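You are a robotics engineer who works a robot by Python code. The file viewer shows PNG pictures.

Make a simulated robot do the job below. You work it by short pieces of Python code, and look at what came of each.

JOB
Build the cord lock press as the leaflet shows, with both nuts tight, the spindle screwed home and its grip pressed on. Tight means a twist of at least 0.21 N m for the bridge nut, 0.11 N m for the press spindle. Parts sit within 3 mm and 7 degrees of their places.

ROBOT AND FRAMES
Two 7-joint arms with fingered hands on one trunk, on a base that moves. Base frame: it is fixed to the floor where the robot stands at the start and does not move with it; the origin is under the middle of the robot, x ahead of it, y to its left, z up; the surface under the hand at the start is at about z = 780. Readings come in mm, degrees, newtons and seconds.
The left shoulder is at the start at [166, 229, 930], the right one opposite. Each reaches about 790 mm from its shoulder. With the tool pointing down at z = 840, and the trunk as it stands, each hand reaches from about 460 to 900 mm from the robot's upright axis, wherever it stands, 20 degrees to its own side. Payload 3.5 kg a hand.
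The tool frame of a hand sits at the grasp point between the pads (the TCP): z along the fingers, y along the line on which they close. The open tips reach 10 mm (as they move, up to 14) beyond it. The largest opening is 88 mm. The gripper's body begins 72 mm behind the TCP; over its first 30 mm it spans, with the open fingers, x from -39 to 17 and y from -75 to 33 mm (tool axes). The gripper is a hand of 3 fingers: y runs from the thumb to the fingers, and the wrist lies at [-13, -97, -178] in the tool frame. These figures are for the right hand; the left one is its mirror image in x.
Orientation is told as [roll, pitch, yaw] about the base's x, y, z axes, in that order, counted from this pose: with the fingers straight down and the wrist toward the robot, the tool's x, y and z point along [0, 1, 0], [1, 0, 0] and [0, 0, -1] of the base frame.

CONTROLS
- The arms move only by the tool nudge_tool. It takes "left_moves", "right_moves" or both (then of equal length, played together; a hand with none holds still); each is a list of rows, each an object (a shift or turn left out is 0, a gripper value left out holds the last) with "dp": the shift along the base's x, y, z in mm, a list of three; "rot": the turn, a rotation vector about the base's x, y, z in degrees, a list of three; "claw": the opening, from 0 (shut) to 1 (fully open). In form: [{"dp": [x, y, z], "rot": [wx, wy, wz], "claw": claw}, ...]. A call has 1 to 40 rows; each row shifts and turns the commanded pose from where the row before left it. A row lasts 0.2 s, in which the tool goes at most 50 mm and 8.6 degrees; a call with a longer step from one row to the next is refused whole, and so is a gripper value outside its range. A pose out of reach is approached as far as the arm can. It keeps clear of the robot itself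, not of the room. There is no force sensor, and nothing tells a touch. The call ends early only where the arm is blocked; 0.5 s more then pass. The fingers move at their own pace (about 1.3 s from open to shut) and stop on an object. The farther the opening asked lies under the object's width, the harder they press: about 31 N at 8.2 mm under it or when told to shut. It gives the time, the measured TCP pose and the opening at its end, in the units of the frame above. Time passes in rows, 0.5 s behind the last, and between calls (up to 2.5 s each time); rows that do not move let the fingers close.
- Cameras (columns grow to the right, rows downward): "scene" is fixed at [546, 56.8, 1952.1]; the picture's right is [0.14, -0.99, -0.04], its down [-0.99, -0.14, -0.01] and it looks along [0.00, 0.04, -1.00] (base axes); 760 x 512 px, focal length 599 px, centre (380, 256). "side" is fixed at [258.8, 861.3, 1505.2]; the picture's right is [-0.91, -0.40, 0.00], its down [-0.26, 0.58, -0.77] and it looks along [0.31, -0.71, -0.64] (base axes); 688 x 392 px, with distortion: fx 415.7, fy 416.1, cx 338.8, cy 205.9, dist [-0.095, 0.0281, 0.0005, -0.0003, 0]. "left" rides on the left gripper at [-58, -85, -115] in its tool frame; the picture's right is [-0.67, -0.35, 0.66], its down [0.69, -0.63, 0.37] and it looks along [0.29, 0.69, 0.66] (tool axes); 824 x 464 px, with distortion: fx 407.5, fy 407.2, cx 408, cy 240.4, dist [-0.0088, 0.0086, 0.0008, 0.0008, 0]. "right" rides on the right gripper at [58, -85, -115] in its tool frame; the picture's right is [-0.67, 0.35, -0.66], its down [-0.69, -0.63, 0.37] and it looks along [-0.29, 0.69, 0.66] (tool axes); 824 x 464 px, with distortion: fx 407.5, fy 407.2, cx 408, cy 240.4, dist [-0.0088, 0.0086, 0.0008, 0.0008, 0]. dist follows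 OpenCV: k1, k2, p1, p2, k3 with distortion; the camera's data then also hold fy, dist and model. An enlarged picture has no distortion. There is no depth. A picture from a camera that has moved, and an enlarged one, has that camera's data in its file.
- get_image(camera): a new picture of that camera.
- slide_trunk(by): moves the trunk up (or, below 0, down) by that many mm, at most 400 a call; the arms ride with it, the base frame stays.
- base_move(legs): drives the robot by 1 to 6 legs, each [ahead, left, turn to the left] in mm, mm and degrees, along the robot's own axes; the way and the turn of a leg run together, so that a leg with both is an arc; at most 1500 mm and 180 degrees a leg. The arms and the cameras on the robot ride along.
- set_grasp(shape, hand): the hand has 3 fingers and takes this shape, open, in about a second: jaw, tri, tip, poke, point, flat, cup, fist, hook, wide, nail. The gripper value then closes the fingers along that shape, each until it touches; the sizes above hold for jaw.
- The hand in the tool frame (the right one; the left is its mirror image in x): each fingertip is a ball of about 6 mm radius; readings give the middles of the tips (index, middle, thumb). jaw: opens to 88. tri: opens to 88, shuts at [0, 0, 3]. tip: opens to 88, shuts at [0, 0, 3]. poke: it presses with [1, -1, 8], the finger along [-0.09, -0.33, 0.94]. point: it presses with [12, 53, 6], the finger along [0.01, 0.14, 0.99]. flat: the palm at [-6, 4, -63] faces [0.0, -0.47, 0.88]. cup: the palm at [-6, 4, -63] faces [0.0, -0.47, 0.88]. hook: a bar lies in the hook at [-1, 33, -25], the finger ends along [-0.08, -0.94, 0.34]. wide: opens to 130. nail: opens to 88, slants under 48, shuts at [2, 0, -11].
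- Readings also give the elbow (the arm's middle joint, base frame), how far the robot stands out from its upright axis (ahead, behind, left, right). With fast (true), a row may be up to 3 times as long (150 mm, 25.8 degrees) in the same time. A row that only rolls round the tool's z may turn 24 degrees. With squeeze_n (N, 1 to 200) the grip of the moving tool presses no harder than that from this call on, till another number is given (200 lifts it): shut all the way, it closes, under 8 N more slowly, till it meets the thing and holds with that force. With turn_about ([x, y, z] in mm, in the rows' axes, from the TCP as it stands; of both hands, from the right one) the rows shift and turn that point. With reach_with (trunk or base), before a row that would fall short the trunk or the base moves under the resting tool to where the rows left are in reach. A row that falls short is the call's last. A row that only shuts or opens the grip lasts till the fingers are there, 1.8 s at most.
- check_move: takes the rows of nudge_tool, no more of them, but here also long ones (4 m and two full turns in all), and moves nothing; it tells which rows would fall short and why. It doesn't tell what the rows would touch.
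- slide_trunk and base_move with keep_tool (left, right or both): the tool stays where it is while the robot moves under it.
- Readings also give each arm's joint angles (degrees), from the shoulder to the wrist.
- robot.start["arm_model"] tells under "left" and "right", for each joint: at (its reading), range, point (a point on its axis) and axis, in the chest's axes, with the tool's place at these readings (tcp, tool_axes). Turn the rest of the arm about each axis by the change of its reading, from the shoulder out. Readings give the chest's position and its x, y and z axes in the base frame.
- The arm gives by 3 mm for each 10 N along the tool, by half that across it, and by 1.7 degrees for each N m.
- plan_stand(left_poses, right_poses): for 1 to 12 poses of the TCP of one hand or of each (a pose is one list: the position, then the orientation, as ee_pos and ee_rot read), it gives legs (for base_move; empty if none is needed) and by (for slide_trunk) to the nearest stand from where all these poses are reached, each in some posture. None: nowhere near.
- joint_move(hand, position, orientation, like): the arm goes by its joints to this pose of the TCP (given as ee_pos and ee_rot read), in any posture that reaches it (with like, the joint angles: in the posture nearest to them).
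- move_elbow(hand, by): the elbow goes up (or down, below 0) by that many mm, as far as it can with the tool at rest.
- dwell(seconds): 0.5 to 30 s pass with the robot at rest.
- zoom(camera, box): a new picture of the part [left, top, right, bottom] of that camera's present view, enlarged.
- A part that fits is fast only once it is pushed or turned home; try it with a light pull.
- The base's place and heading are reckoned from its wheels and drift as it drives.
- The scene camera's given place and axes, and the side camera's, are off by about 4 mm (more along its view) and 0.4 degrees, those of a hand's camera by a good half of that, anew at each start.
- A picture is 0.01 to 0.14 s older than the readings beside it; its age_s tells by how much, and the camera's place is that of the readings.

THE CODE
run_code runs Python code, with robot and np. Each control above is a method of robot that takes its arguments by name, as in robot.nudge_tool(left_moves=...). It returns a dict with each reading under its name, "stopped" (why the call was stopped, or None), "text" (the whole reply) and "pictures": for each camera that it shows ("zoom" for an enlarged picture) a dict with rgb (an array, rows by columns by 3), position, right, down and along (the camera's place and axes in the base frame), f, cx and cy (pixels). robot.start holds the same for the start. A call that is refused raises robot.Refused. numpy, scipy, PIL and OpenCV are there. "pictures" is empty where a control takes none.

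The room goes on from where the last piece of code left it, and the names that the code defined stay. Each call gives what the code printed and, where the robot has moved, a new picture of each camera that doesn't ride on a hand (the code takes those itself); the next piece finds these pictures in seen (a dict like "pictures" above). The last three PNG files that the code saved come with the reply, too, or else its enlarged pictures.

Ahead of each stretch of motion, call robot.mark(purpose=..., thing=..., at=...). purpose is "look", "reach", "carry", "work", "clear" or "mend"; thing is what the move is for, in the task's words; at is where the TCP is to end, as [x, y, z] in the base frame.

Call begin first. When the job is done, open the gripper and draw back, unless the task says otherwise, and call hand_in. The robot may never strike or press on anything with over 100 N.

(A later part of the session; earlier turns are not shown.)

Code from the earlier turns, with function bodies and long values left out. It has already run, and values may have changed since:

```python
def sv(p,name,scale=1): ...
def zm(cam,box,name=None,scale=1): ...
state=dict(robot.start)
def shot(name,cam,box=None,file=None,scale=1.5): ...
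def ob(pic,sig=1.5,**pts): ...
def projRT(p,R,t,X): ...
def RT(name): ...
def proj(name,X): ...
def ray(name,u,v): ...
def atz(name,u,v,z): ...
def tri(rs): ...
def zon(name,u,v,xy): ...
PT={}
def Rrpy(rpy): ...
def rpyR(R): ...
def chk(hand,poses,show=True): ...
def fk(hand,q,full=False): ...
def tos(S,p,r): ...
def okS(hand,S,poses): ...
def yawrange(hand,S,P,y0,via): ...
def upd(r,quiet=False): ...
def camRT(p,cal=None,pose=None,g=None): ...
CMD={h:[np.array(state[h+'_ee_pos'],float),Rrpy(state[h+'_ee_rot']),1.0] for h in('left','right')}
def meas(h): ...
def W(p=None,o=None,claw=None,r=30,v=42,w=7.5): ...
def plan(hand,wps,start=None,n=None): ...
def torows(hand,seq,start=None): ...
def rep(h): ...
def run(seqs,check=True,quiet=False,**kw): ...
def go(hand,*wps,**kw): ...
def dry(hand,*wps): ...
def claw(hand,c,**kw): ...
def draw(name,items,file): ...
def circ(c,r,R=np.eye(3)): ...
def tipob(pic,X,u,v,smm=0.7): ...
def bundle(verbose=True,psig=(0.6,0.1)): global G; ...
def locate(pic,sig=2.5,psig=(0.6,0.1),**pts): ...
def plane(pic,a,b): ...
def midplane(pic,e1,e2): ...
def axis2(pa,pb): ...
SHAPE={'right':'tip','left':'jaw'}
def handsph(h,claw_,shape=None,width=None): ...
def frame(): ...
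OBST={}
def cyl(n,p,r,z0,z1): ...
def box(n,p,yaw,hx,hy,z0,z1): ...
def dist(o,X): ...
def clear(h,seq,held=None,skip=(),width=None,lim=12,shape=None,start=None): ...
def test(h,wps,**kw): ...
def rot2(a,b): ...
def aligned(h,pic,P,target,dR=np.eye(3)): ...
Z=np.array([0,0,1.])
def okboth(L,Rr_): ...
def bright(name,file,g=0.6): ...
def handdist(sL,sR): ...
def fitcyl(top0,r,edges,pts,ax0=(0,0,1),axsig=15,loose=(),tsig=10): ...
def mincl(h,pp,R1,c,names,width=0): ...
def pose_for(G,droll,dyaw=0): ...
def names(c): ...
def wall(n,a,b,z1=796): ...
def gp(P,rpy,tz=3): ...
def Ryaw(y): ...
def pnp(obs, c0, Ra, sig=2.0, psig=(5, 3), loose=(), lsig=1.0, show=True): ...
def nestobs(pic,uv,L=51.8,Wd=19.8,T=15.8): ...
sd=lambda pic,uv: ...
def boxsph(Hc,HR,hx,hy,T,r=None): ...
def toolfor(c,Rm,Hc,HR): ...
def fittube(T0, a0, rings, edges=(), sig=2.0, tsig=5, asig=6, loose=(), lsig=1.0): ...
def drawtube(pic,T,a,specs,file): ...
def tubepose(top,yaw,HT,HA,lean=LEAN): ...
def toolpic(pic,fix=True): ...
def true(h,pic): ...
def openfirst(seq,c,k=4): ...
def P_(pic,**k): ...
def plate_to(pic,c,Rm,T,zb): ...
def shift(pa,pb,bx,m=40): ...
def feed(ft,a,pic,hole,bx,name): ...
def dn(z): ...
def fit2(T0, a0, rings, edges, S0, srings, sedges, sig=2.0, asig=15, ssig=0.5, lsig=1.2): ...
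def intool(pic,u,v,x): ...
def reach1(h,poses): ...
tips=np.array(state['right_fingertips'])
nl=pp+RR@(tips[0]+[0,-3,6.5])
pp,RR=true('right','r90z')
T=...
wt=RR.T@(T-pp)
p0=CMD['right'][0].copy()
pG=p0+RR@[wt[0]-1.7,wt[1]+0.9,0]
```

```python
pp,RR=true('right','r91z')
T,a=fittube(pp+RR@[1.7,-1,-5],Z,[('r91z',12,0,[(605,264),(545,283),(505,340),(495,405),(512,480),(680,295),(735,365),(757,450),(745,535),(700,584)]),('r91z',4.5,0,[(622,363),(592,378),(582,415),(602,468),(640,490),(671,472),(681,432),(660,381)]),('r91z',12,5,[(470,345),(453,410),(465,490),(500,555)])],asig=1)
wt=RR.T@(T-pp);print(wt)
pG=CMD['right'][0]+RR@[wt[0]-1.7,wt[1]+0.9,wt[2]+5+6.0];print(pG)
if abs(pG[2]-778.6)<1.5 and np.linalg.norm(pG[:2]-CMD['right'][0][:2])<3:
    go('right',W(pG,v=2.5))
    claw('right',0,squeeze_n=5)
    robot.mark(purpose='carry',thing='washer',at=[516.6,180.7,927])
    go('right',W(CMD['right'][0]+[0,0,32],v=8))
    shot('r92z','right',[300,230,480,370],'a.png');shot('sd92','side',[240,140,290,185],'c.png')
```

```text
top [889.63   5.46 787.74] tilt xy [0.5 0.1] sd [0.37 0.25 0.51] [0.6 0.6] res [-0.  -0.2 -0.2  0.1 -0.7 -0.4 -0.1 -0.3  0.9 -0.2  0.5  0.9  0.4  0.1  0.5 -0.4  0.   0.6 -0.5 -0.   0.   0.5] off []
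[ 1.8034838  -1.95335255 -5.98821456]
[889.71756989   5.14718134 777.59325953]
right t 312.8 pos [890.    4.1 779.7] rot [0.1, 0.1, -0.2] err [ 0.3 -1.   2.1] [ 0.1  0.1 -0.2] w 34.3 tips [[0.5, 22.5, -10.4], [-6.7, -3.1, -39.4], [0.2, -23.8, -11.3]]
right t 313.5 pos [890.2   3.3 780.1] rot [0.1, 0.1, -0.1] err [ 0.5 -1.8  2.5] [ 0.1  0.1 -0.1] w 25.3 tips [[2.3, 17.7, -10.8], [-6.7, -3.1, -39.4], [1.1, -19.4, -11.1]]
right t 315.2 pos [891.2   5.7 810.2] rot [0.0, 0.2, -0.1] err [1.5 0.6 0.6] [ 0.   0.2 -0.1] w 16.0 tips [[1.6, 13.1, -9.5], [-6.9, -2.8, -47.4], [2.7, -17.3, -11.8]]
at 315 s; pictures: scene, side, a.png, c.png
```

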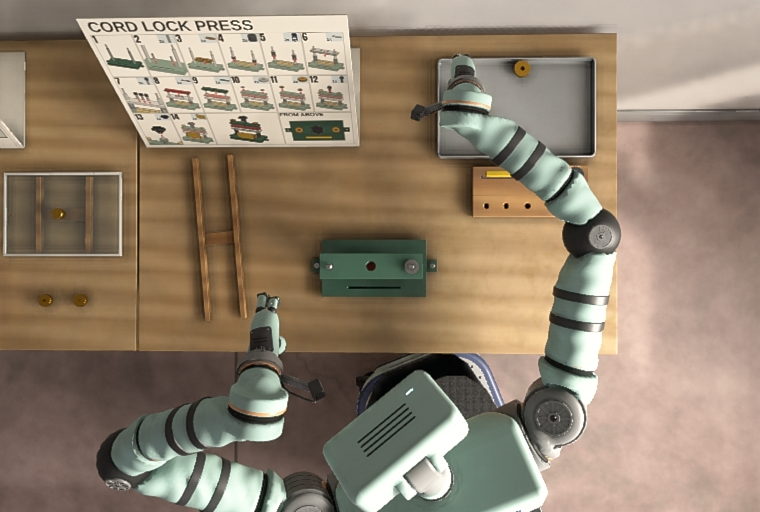

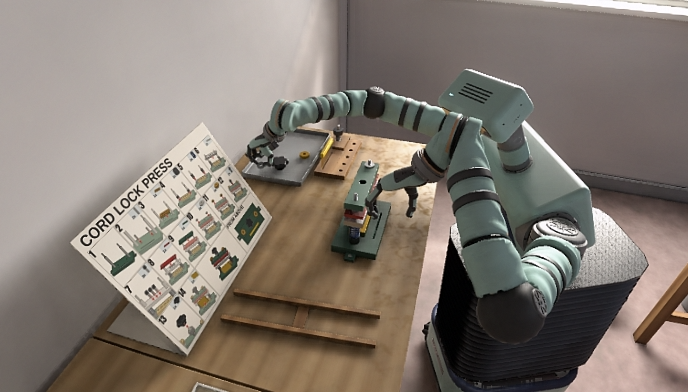

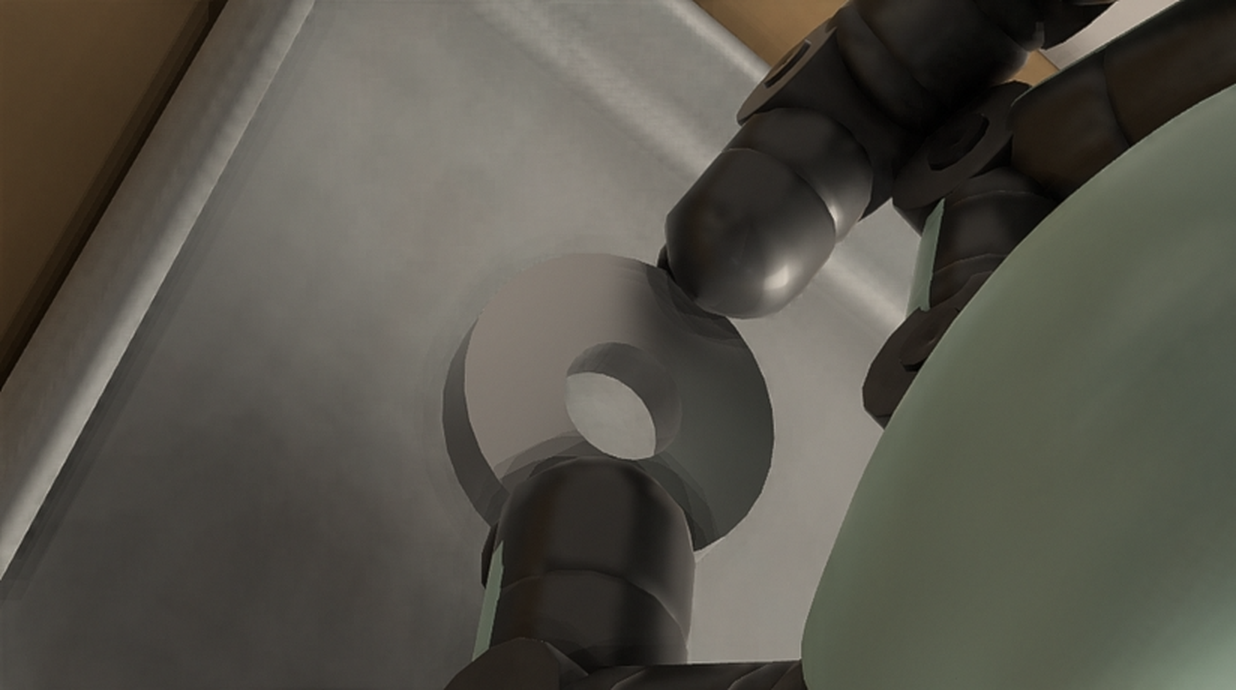

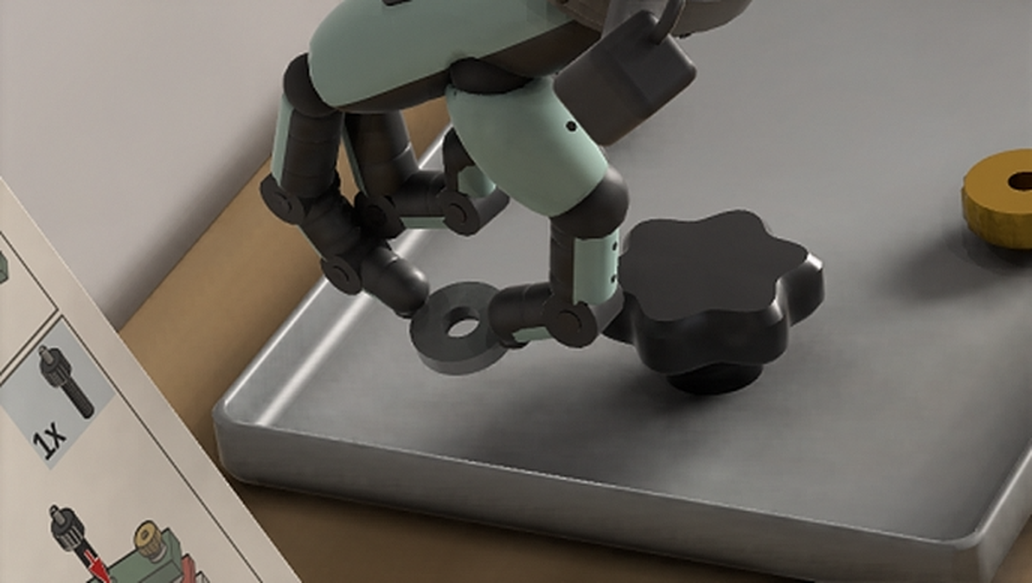

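```python
shot('r93z','right',[300,230,480,370],'a.png')
pp,RR=true('right','r92z')
rings=[('r92z',12,0,[(590,253),(530,264),(485,300),(465,370),(478,440),(740,335),(767,390),(773,440),(755,505),(715,542)]),
('r92z',4.5,0,[(612,342),(580,357),(566,392),(582,433),(635,459),(670,445),(682,408),(660,360)]),
('r92z',12,5,[(452,360),(443,410),(457,475),(485,520)]),('r92z',4.5,5,[(590,372),(632,388),(656,435)]),
('sd92',12,0,[(465,281),(430,295),(411,330),(425,355),(455,362),(490,348)]),('sd92',12,5,[(455,375),(425,365),(495,360)])]
T,a=fittube(pp+RR@[3,-1,-7],Z,rings,asig=20,loose=['sd92'])
HTw=RR.T@(T-pp);HAw=RR.T@a;print(HTw,HAw)
drawtube('r93z',T,a,[(12,0),(4.5,0),(12,5),(4.5,5)],'a.png')
```

```text
top [890.14   7.44 814.57] tilt xy [-0.2 17.8] sd [0.31 0.21 0.44] [0.8 0.8] res [-0.7  0.9  1.9  0.2 -0.1 -0.9 -0.6 -0.7  0.2 -0.3  0.1 -0.8 -0.1  0.4  0.7  0.9  0.2  0.9 -0.4 -0.4 -0.2 -0.1  0.1  0.8  0.8  0.1 -0.2 -0.7  0.
  0.6  0.1  0.1  0.3 -0.9] off [-0.2  0.3 -0.6]
[ 3.01554354 -0.19687835 -5.26234988] [ 0.30591348 -0.00960003 -0.95201092]
at 315 s; pictures: a.png
```

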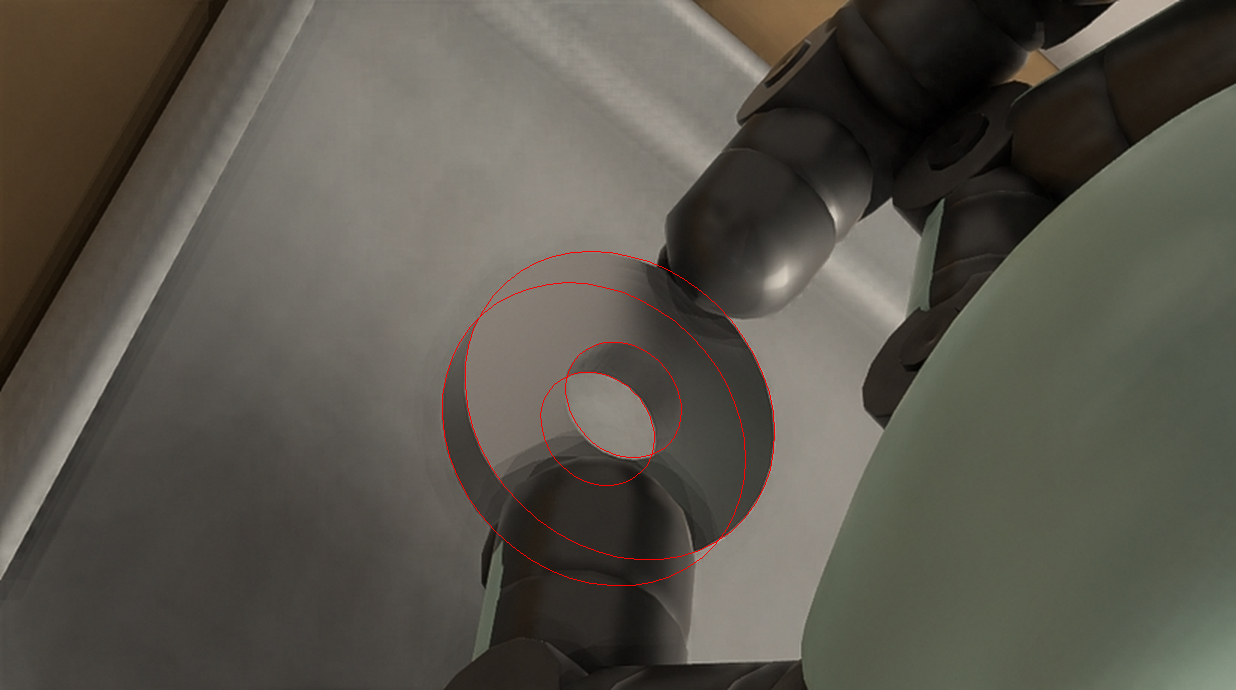

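```python
OBST.pop('w2',None)
R1=Rrpy([0,0,85]);mid=HTw-2.5*HAw
pT=PT['sL']+[0,0,10.5]-R1@mid-np.array([0.5,-0.9,0.4]);print(pT)
wps=[W(CMD['right'][0]+[-15,5,70],[0,0,8],r=50,v=20),W([680,95,975],[0,0,65],r=70,v=30,w=7),W(pT+[10,-4,18],R1,r=15,v=26),W(pT,v=7)]
s=test('right',wps,held=[(HTw,13)]);handdist([CMD['left']]*len(s),s)
run({'right':s})
shot('r94z','right',[300,230,480,370],'b.png');shot('sd94','side',[338,168,378,203],'c.png');shot('l94','left',[490,40,610,140],'a.png')
```

```text
[518.38546718 181.54693238 950.5668466 ]
rows 23 near: {'studL': (-1.8, 'thumb', 22)}
every row is in reach
hands (63, 22, 'index', 'index')
right t 320.0 pos [518.4 182.1 950.5] rot [-0.1, 0.1, 84.9] err [ 0.   0.6 -0.1] [-0.1 -0.1 -0.1] w 16.1 tips [[1.6, 13.1, -9.5], [-6.9, -2.8, -47.4], [2.7, -17.3, -11.8]]
at 320 s; pictures: scene, side, b.png, c.png, a.png
```

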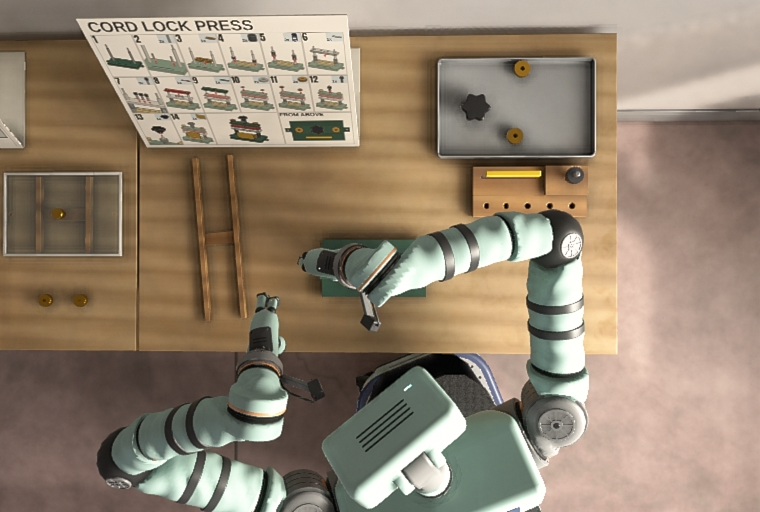

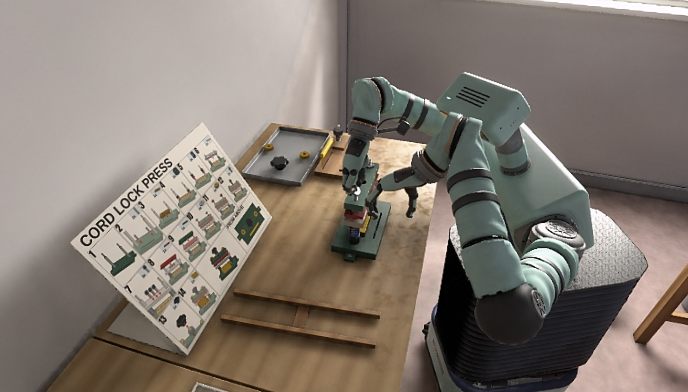

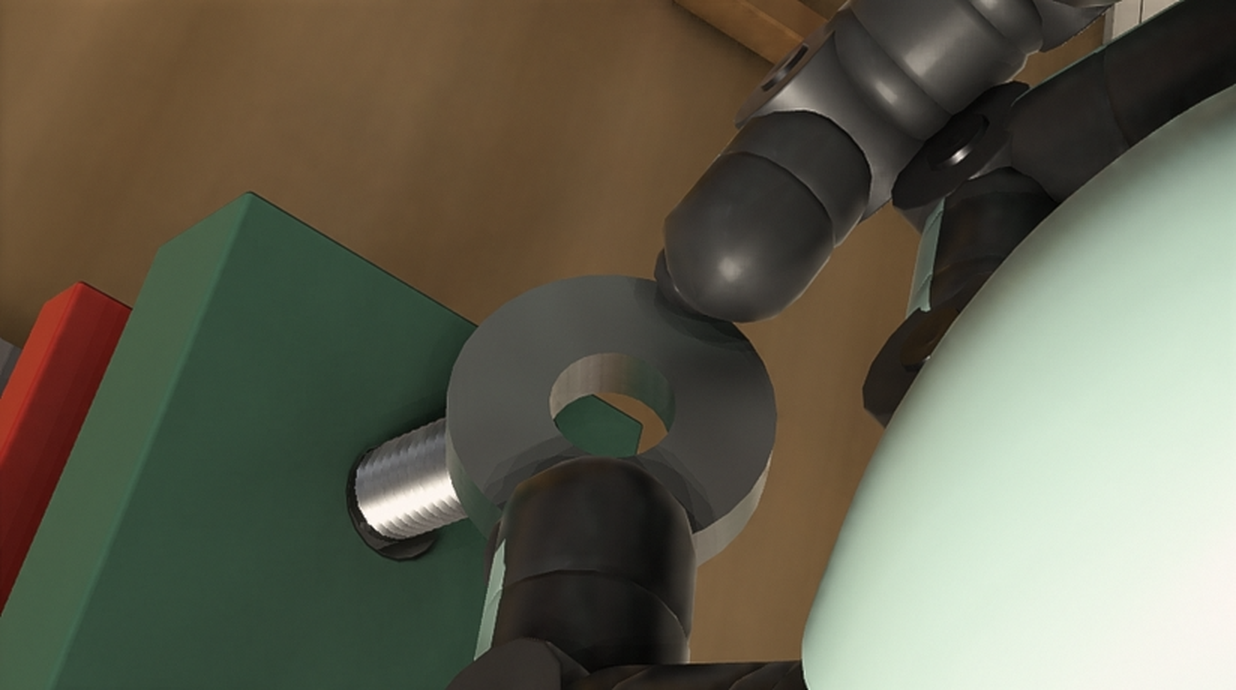

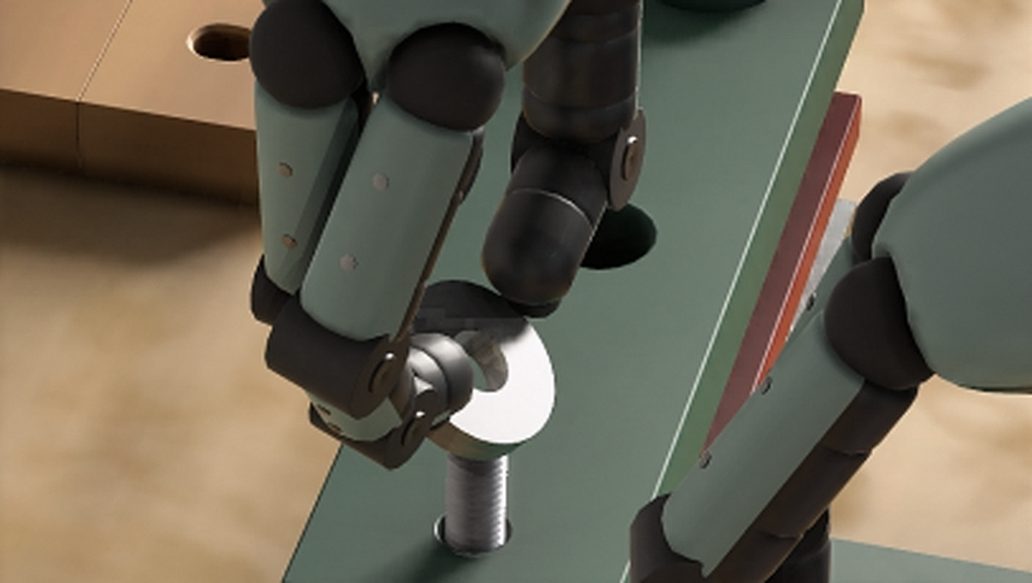

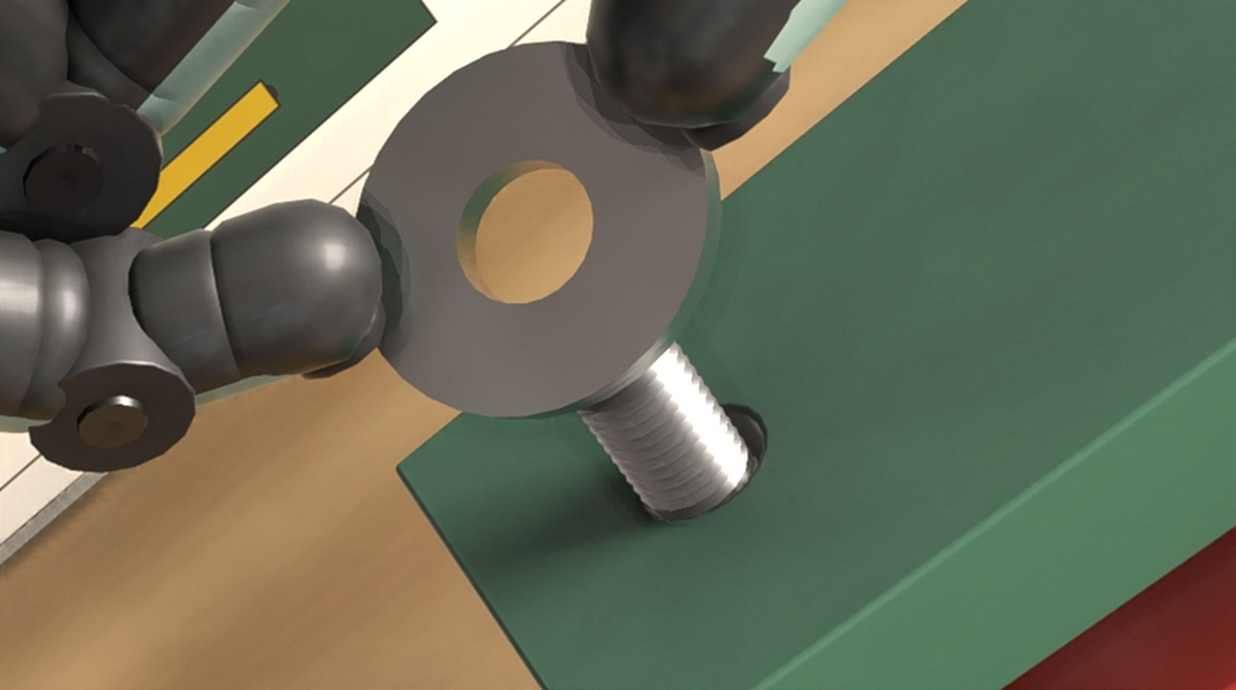

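```python
pp,RR=true('right','r94z')
rings=[('r94z',12,0,[(600,275),(530,290),(475,328),(448,400),(460,460),(490,500),(745,335),(770,385),(775,430),(755,490),(715,522)]),
('r94z',4.5,0,[(610,352),(570,365),(550,400),(562,435),(615,457),(660,444),(675,410),(655,368)]),
('r94z',12,5,[(452,480),(478,528),(760,497),(730,540),(700,565)]),('r94z',4.5,5,[(575,400),(610,393),(650,407)]),
('sd94',12,0,[(460,280),(430,289),(535,335),(552,375),(550,415),(517,443),(480,437)]),('sd94',12,5,[(480,461),(445,449)]),
('l94',12,0,[(550,41),(470,62),(400,118),(362,190),(390,360),(450,405),(520,416),(600,390),(670,325),(705,240),(706,185)]),
('l94',4.5,0,[(540,160),(485,182),(458,240),(475,285),(515,303),(565,283),(593,225),(578,178)]),('l94',12,5,[(720,210),(705,285)]),('l94',4.5,5,[(550,167),(500,188),(474,245)])]
se=[('r94z',4,[(440,420),(385,444),(462,519),(420,535)]),('sd94',4,[(447,480),(445,520),(508,480),(507,520)]),('l94',4,[(583,415),(620,472),(680,347),(715,400)])]
T,a,S,of=fit2(pp+RR@HTw,[-.6,0,.8],rings,[],PT['sL'],[('l94',4,17.8,[(660,510),(700,508),(735,487)]),('r94z',4,17.8,[(357,490),(368,522)]),('sd94',4,17.8,[(478,549)])],se)
print(T-2.5*a-S,T-5*a-S, RR.T@(T-pp-of['right']))
tips=np.array(state['right_fingertips']);print([(pp+of['right']+RR@t-S).round(1) for t in tips])
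```

```text
top [516.65 180.51 954.02] tilt [-38.4   2.6] [0.5 0.5] stud [516.76 180.5  943.35] T-S [-0.1   0.01 10.67] sd [0.11 0.07 0.16] cam off {'left': [0.72, -0.6, 0.97], 'right': [1.79, 0.78, 1.2]}
res [-0.5  0.1  1.3 -0.3 -0.6 -1.  -0.3 -1.1 -0.3  1.8 -0.1  0.9  0.9  0.6  0.4 -0.1  1.6  0.4  0.3 -0.  -0.1 -0.2 -0.8  0.1  0.3 -0.3 -0.   0.6 -0.9
 -0.9 -0.8 -0.6 -0.2 -0.5  0.1  0.  -0.2 -0.2  0.4 -0.3 -1.2 -0.3  0.6  0.6  0.6  0.  -0.9  0.5 -0.3  0.1  0.3  0.9  0.7  0.4  0.8 -0.2 -0.3  1.3
  1.   0.4] [-1.6 -0.8  1.5  0.   0.6 -0.7 -0.3 -0.6 -0.2  0.1 -0.1  0.3  0.5  0.7 -0.5  1.4 -1.1 -1.6]
[ 1.45202832 -0.07554843  8.71605289] [ 3.0050331  -0.1638375   6.75891693] [ 2.46964774  0.54053962 -2.8879555 ]
[array([ 1.9, 12.5, 17.2]), array([ 8.9, -4. , 55.2]), array([ -1.9, -17.7,  19.6])]
at 320 s; pictures: none, as the robot has not moved
```

```python
p0=CMD['right'][0]+[0,0.1,0]
go('right',W(p0+[-4.1,0,-1],v=2.5,r=1),W(p0+[-4.0,0,-7.8],v=2.2,r=1),W(p0+[-0.2,0,-9.2],v=1.5,r=1),W(p0+[-0.1,0,-14],v=2))
shot('r95z','right',[300,230,480,370],'b.png');shot('sd95','side',[338,168,378,203],'c.png');shot('l95','left',[490,40,610,140],'a.png')
```

```text
right t 322.7 pos [518.  182.4 937.1] rot [-0.1, 0.0, 84.9] err [-0.3  0.8  0.5] [-0.  -0.1 -0.1] w 1.5 tips [[3.9, 5.6, -9.3], [-7.6, -2.5, -39.9], [2.4, -9.5, -11.3]]
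at 323 s; pictures: scene, side, b.png, c.png, a.png
```

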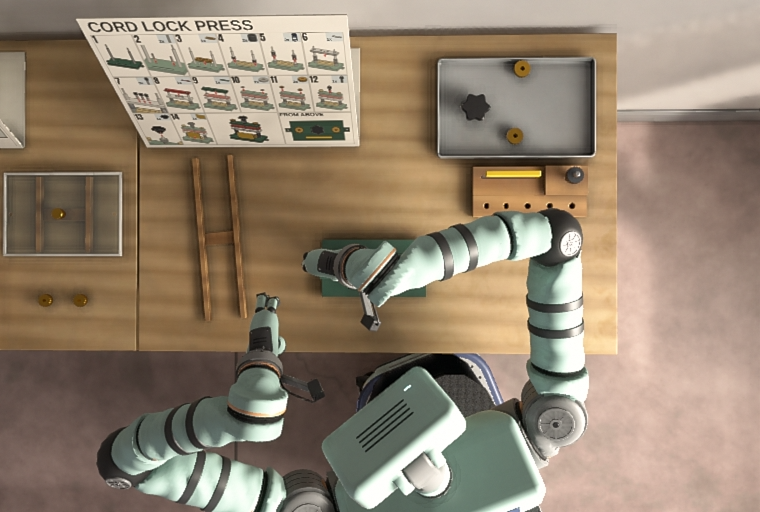

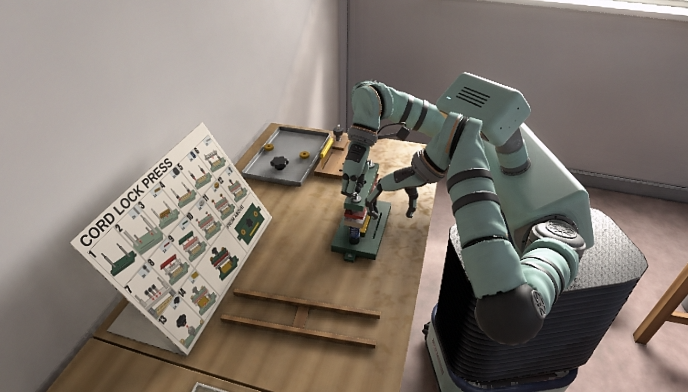

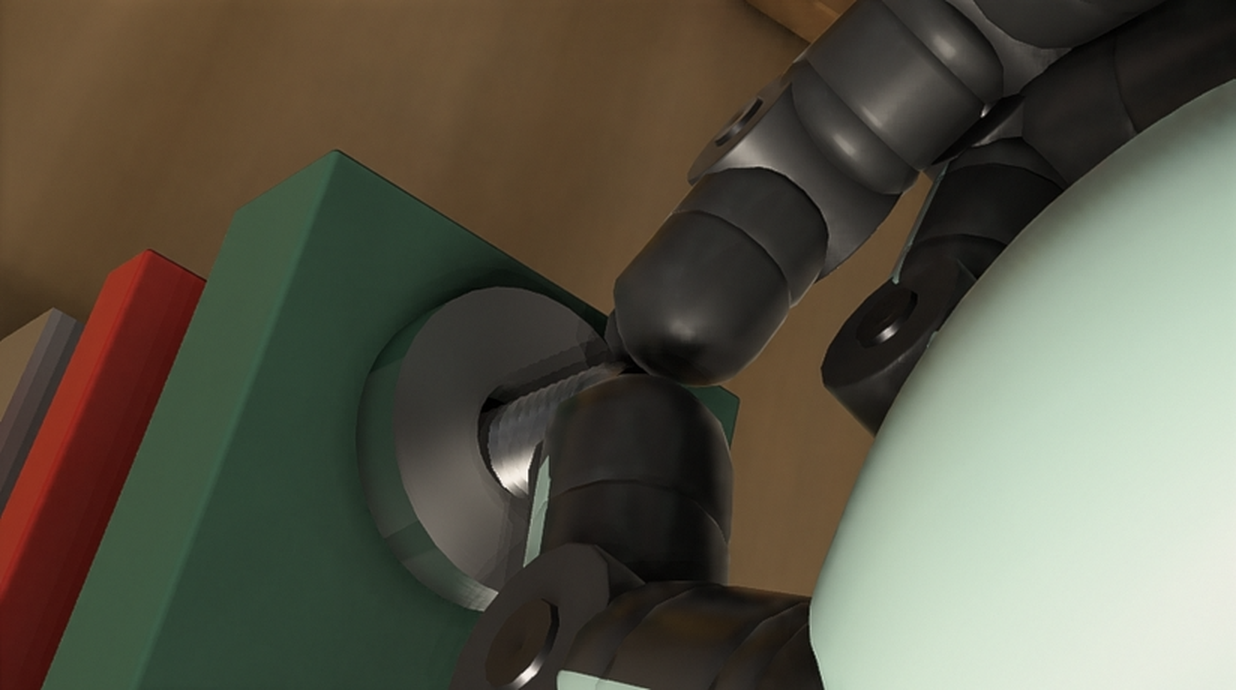

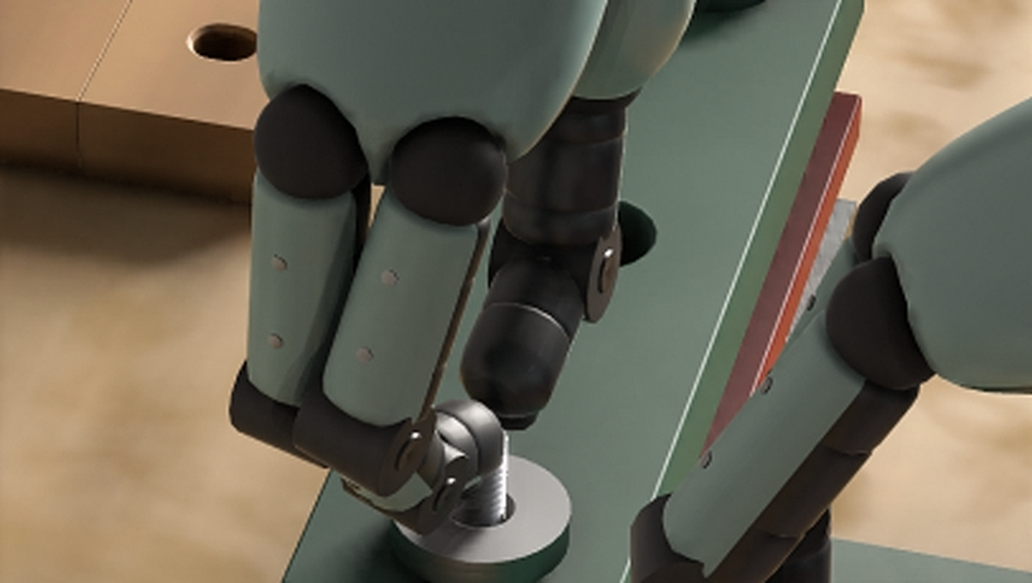

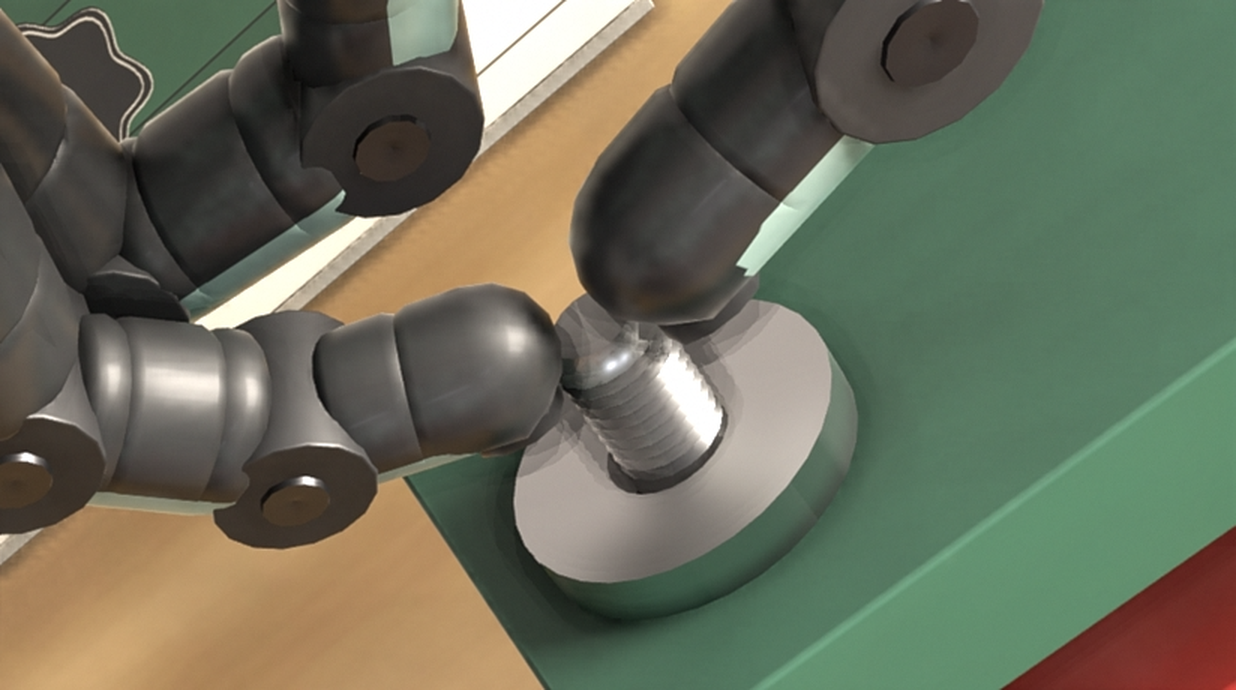

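```python
cyl('wL',PT['sL'],12,925,930.4)
shot('sdn','side',[258,132,318,172],'a.png');shot('scn','scene',[495,52,555,150],'b.png')
for n in('n1','n2'): print(n,proj('sdn',PT[n]),proj('scn',PT[n]))
it=[]
for n in('n1','n2'): it+=[(circ(PT[n],16),'red'),(circ(PT[n]-[0,0,10],16),'cyan'),(circ(PT[n]-[0,0,15],9),'yellow')]
draw('sdn',it,'a.png');draw('scn',it[::3],'b.png');draw('r82',it[:3],'c.png')
```

```text
n1 [[754.58261542 318.39935476]] [[495.06333679 653.36360936]]
n2 [[236.44291177 203.37521416]] [[551.53453758 126.4440719 ]]
at 323 s; pictures: a.png, b.png, c.png
```

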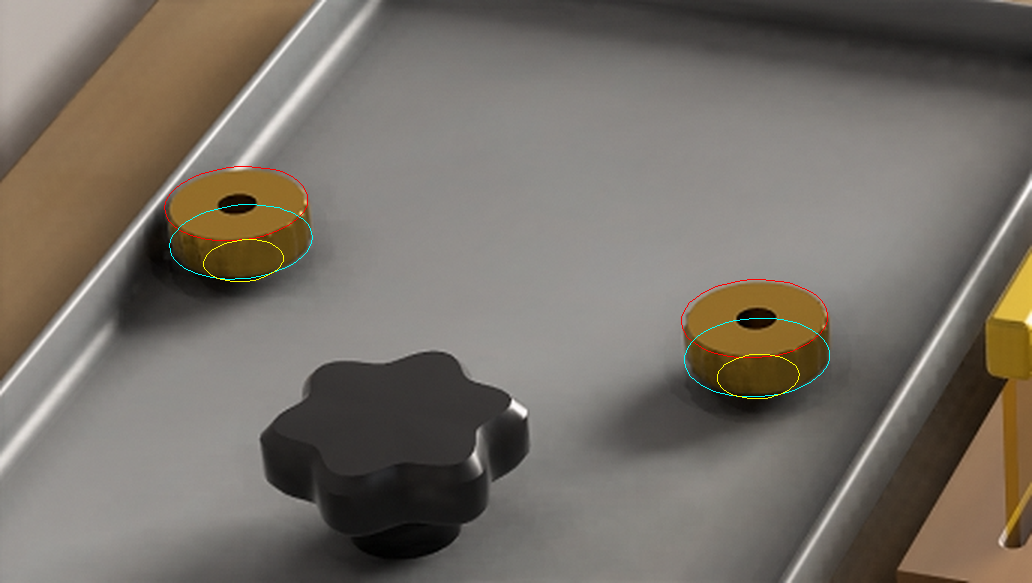

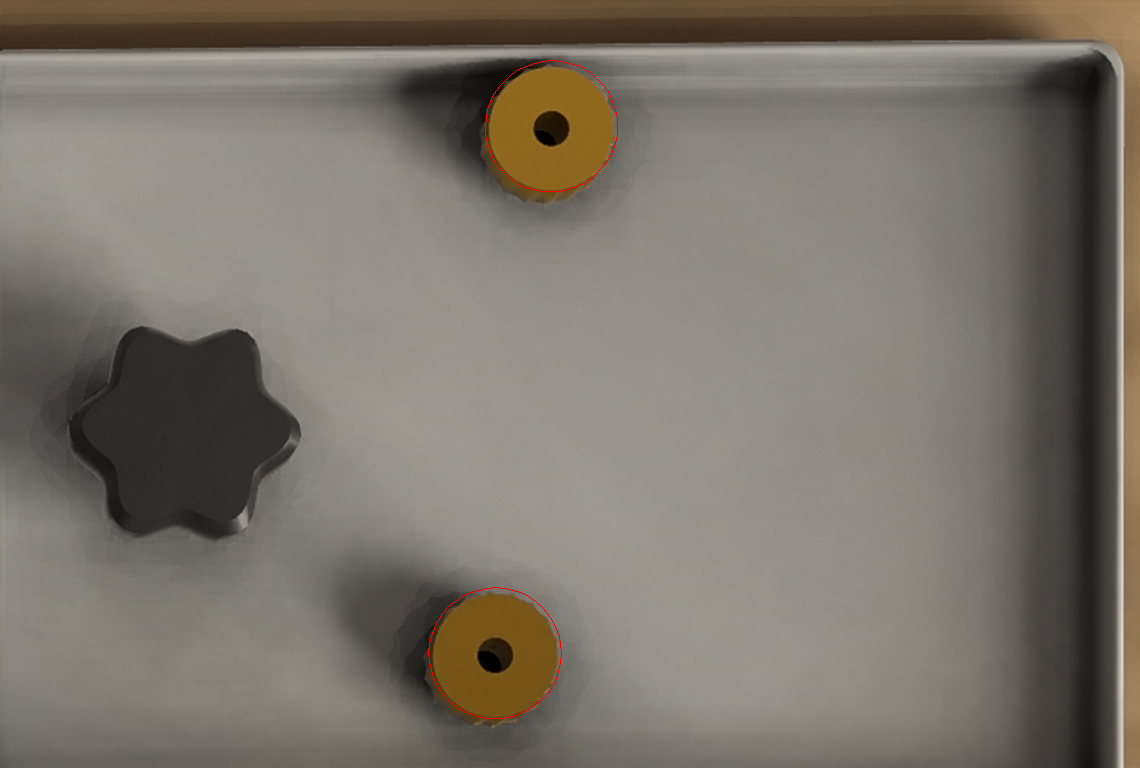

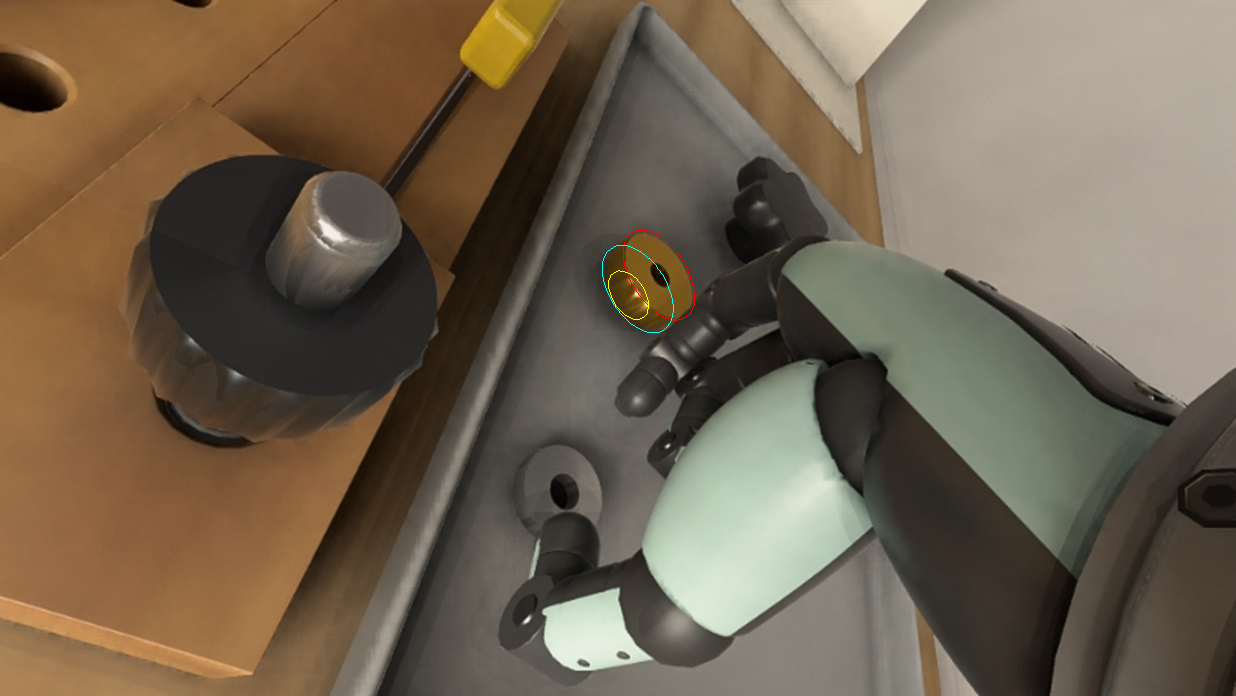

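```python
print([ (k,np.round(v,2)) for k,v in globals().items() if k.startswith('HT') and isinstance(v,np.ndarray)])
p0=CMD['right'][0].copy()
robot.mark(purpose='clear',thing='washer',at=(p0+[0,0,30]).round().tolist())
claw('right',0.2)
R1=Rrpy([0,0,95]);pN=PT['n1']+[0,0,-4.8]-R1@[-0.8,-0.5,3]-np.array([0.7,-0.5,0]);print(pN)
wps=[W(p0+[3,0,35],r=20,v=20),W([680,60,965],r=90),W(pN+[-8,5,75],R1,r=30),W(pN+[0,0,40],v=25)]
s=test('right',wps)
robot.mark(purpose='reach',thing='bridge nut',at=pN.round(1).tolist())
run({'right':s})
upd(robot.set_grasp(shape='tri',hand='right'));SHAPE['right']='tri';CMD['right'][2]=1.0;rep('right')
s=test('right',[W(pN+[0,0,18],None,0.5,v=6),W(pN,v=8)])
shot('r96','right',None,'a.png');shot('sd96','side',[335,150,395,215],'b.png')
```

```text
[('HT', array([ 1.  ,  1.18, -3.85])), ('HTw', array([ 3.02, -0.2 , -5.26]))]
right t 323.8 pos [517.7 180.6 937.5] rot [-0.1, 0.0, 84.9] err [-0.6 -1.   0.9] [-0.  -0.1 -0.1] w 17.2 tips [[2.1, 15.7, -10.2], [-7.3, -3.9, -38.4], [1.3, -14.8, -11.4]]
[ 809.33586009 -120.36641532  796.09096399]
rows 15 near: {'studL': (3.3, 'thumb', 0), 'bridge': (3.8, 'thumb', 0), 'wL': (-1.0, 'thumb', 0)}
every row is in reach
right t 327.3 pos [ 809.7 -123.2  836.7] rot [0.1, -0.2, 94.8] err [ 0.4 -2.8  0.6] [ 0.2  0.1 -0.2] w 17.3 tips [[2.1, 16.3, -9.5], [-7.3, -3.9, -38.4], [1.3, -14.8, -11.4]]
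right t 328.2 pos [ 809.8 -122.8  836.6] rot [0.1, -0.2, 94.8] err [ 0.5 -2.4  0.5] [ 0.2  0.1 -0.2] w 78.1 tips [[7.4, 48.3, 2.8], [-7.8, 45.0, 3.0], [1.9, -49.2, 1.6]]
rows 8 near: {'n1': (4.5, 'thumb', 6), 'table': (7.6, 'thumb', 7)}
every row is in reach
at 329 s; pictures: scene, side, a.png, b.png
```

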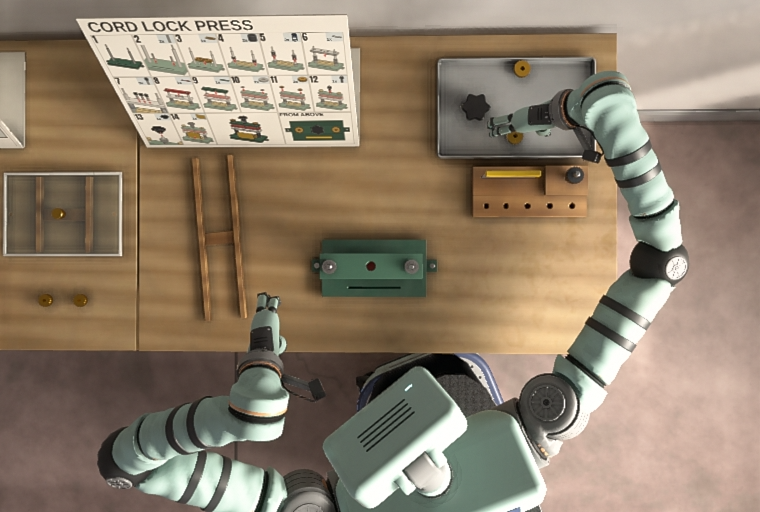

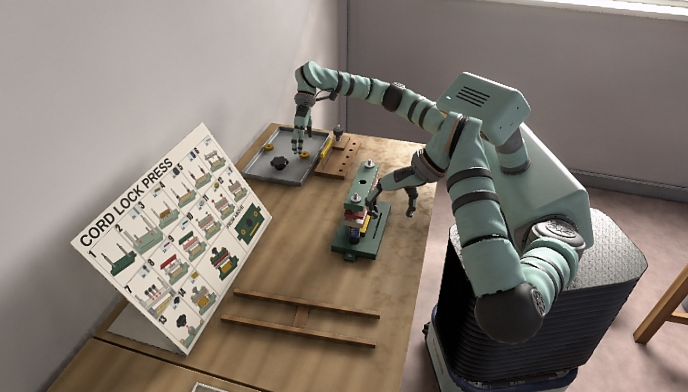

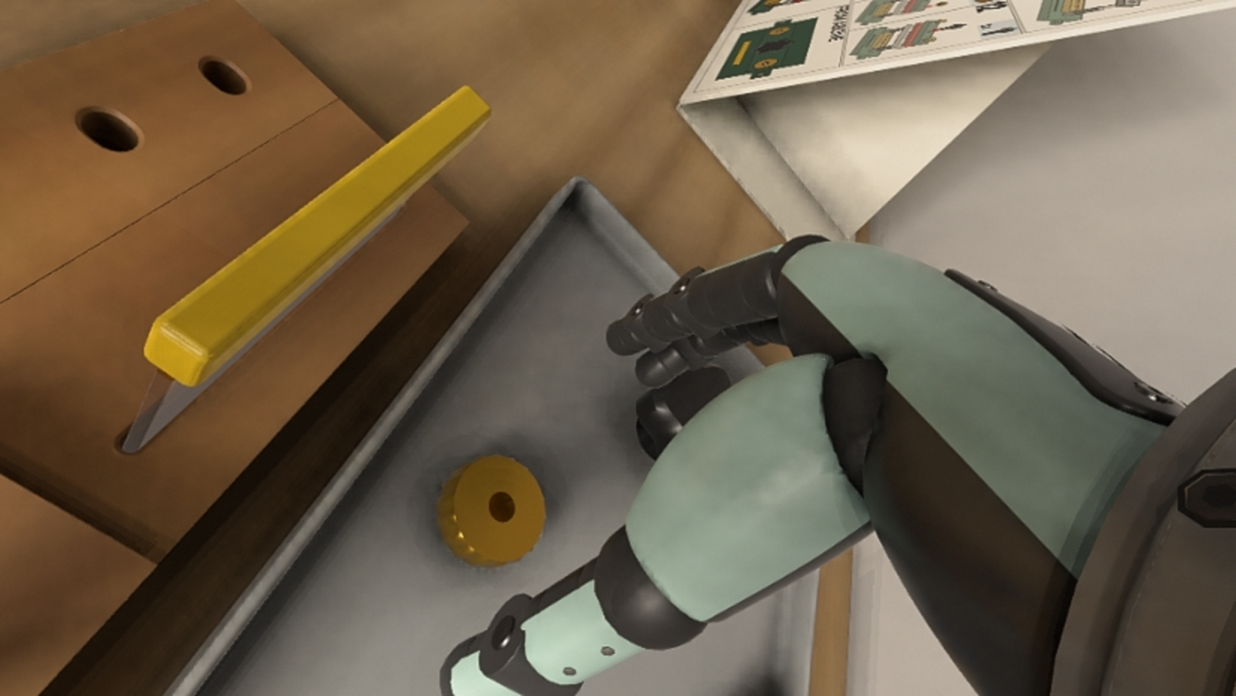

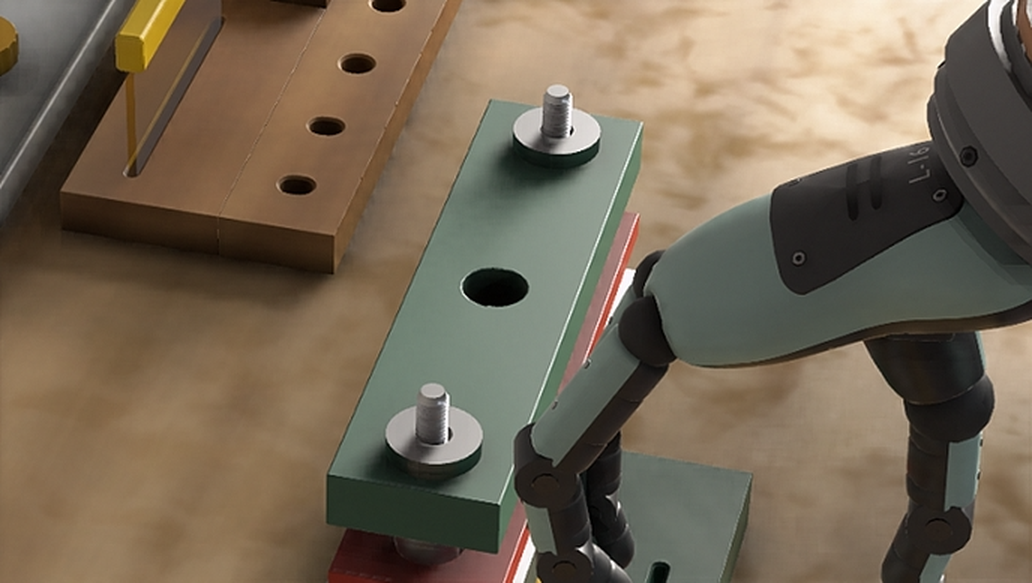

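```python
shot('r96z','right',[270,290,390,390],'a.png');shot('r96g','right',[60,40,350,320],'b.png')
pp,RR=true('right','r96');print(pp-CMD['right'][0]);n=atz('r96',501.5,507,797.9);print(n,RR.T@(n-pp))
```

```text
[-0.00217164 -2.68977013  0.933985  ]
[ 809.55352936 -120.95511027  797.9       ] [-0.40999611  2.00743641 39.12833478]
at 329 s; pictures: a.png, b.png
```

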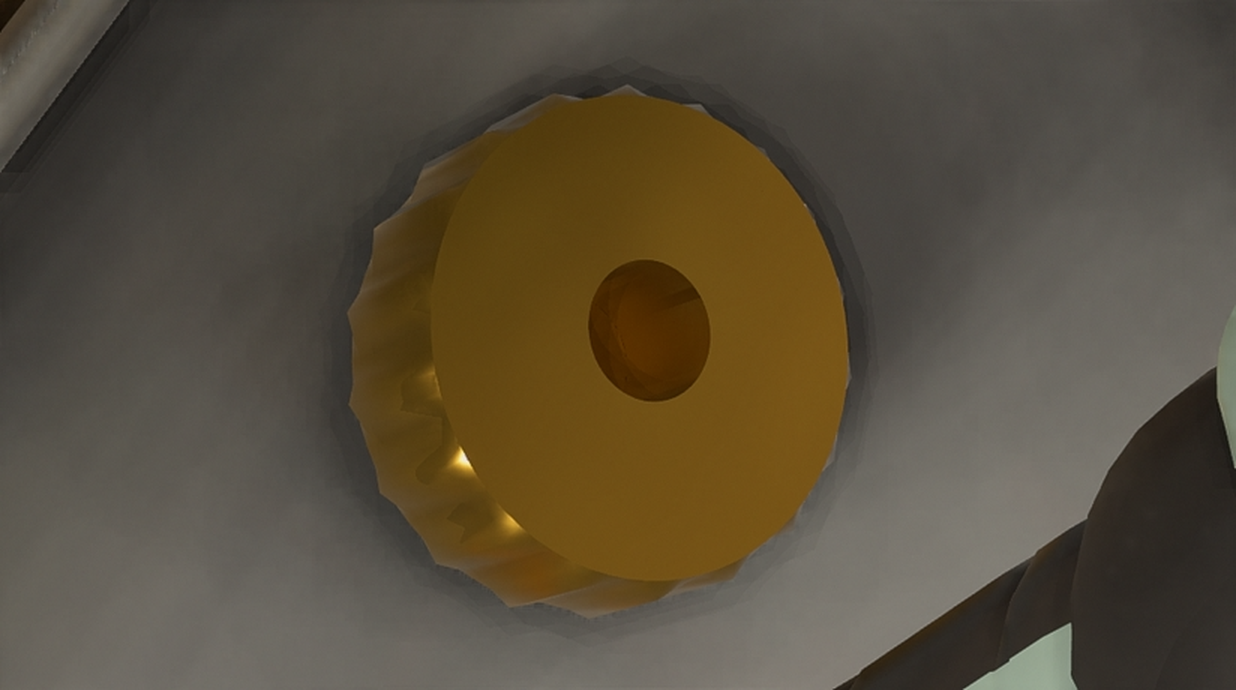

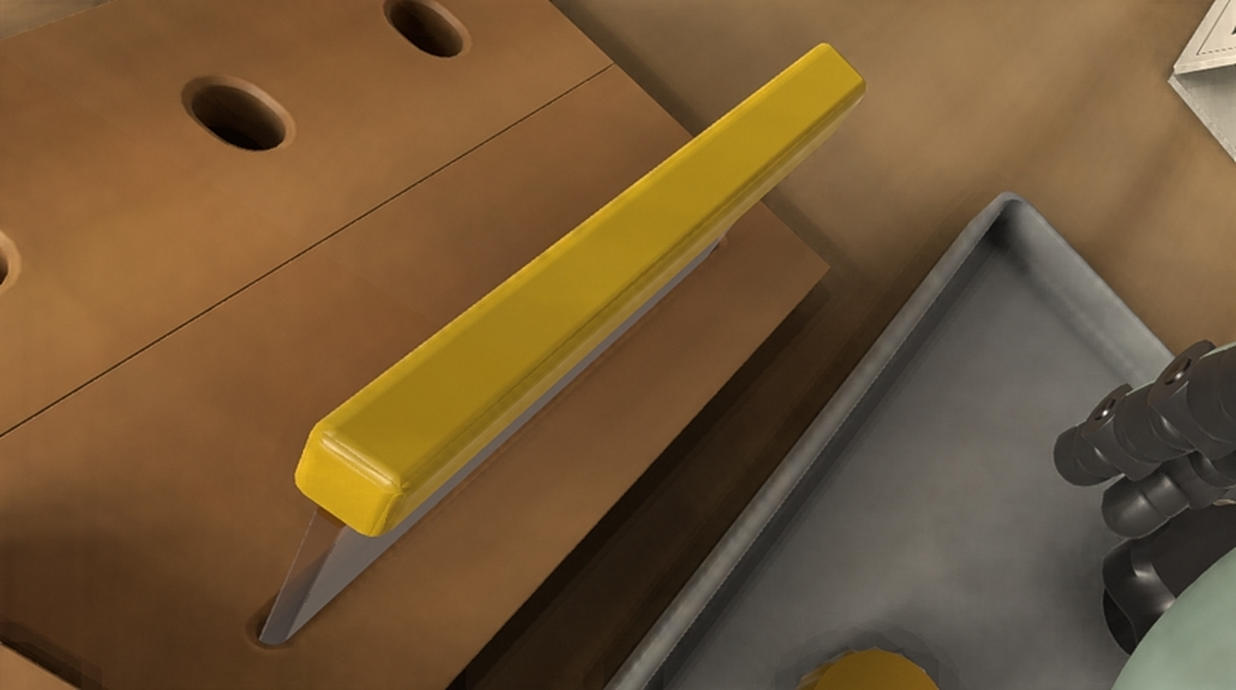

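```python
pN2=pN+[1.2,0.8,0]
go('right',W(pN2+[0,0,18],None,0.5,v=6),W(pN2,v=8))
shot('r97z','right',[300,230,480,370],'a.png');shot('sd97','side',[280,130,325,170],'b.png')
pp,RR=true('right','r97z');print(pp-CMD['right'][0])
```

```text
right t 330.5 pos [ 811.5 -118.7  796.4] rot [0.1, -0.2, 94.8] err [1.  0.9 0.3] [ 0.2  0.1 -0.2] w 44.2 tips [[7.6, 27.5, 3.4], [-6.7, 27.4, 2.8], [0.2, -29.1, 3.0]]
[-0.29492629 -1.36899081 -0.02211741]
at 331 s; pictures: scene, side, a.png, b.png
```

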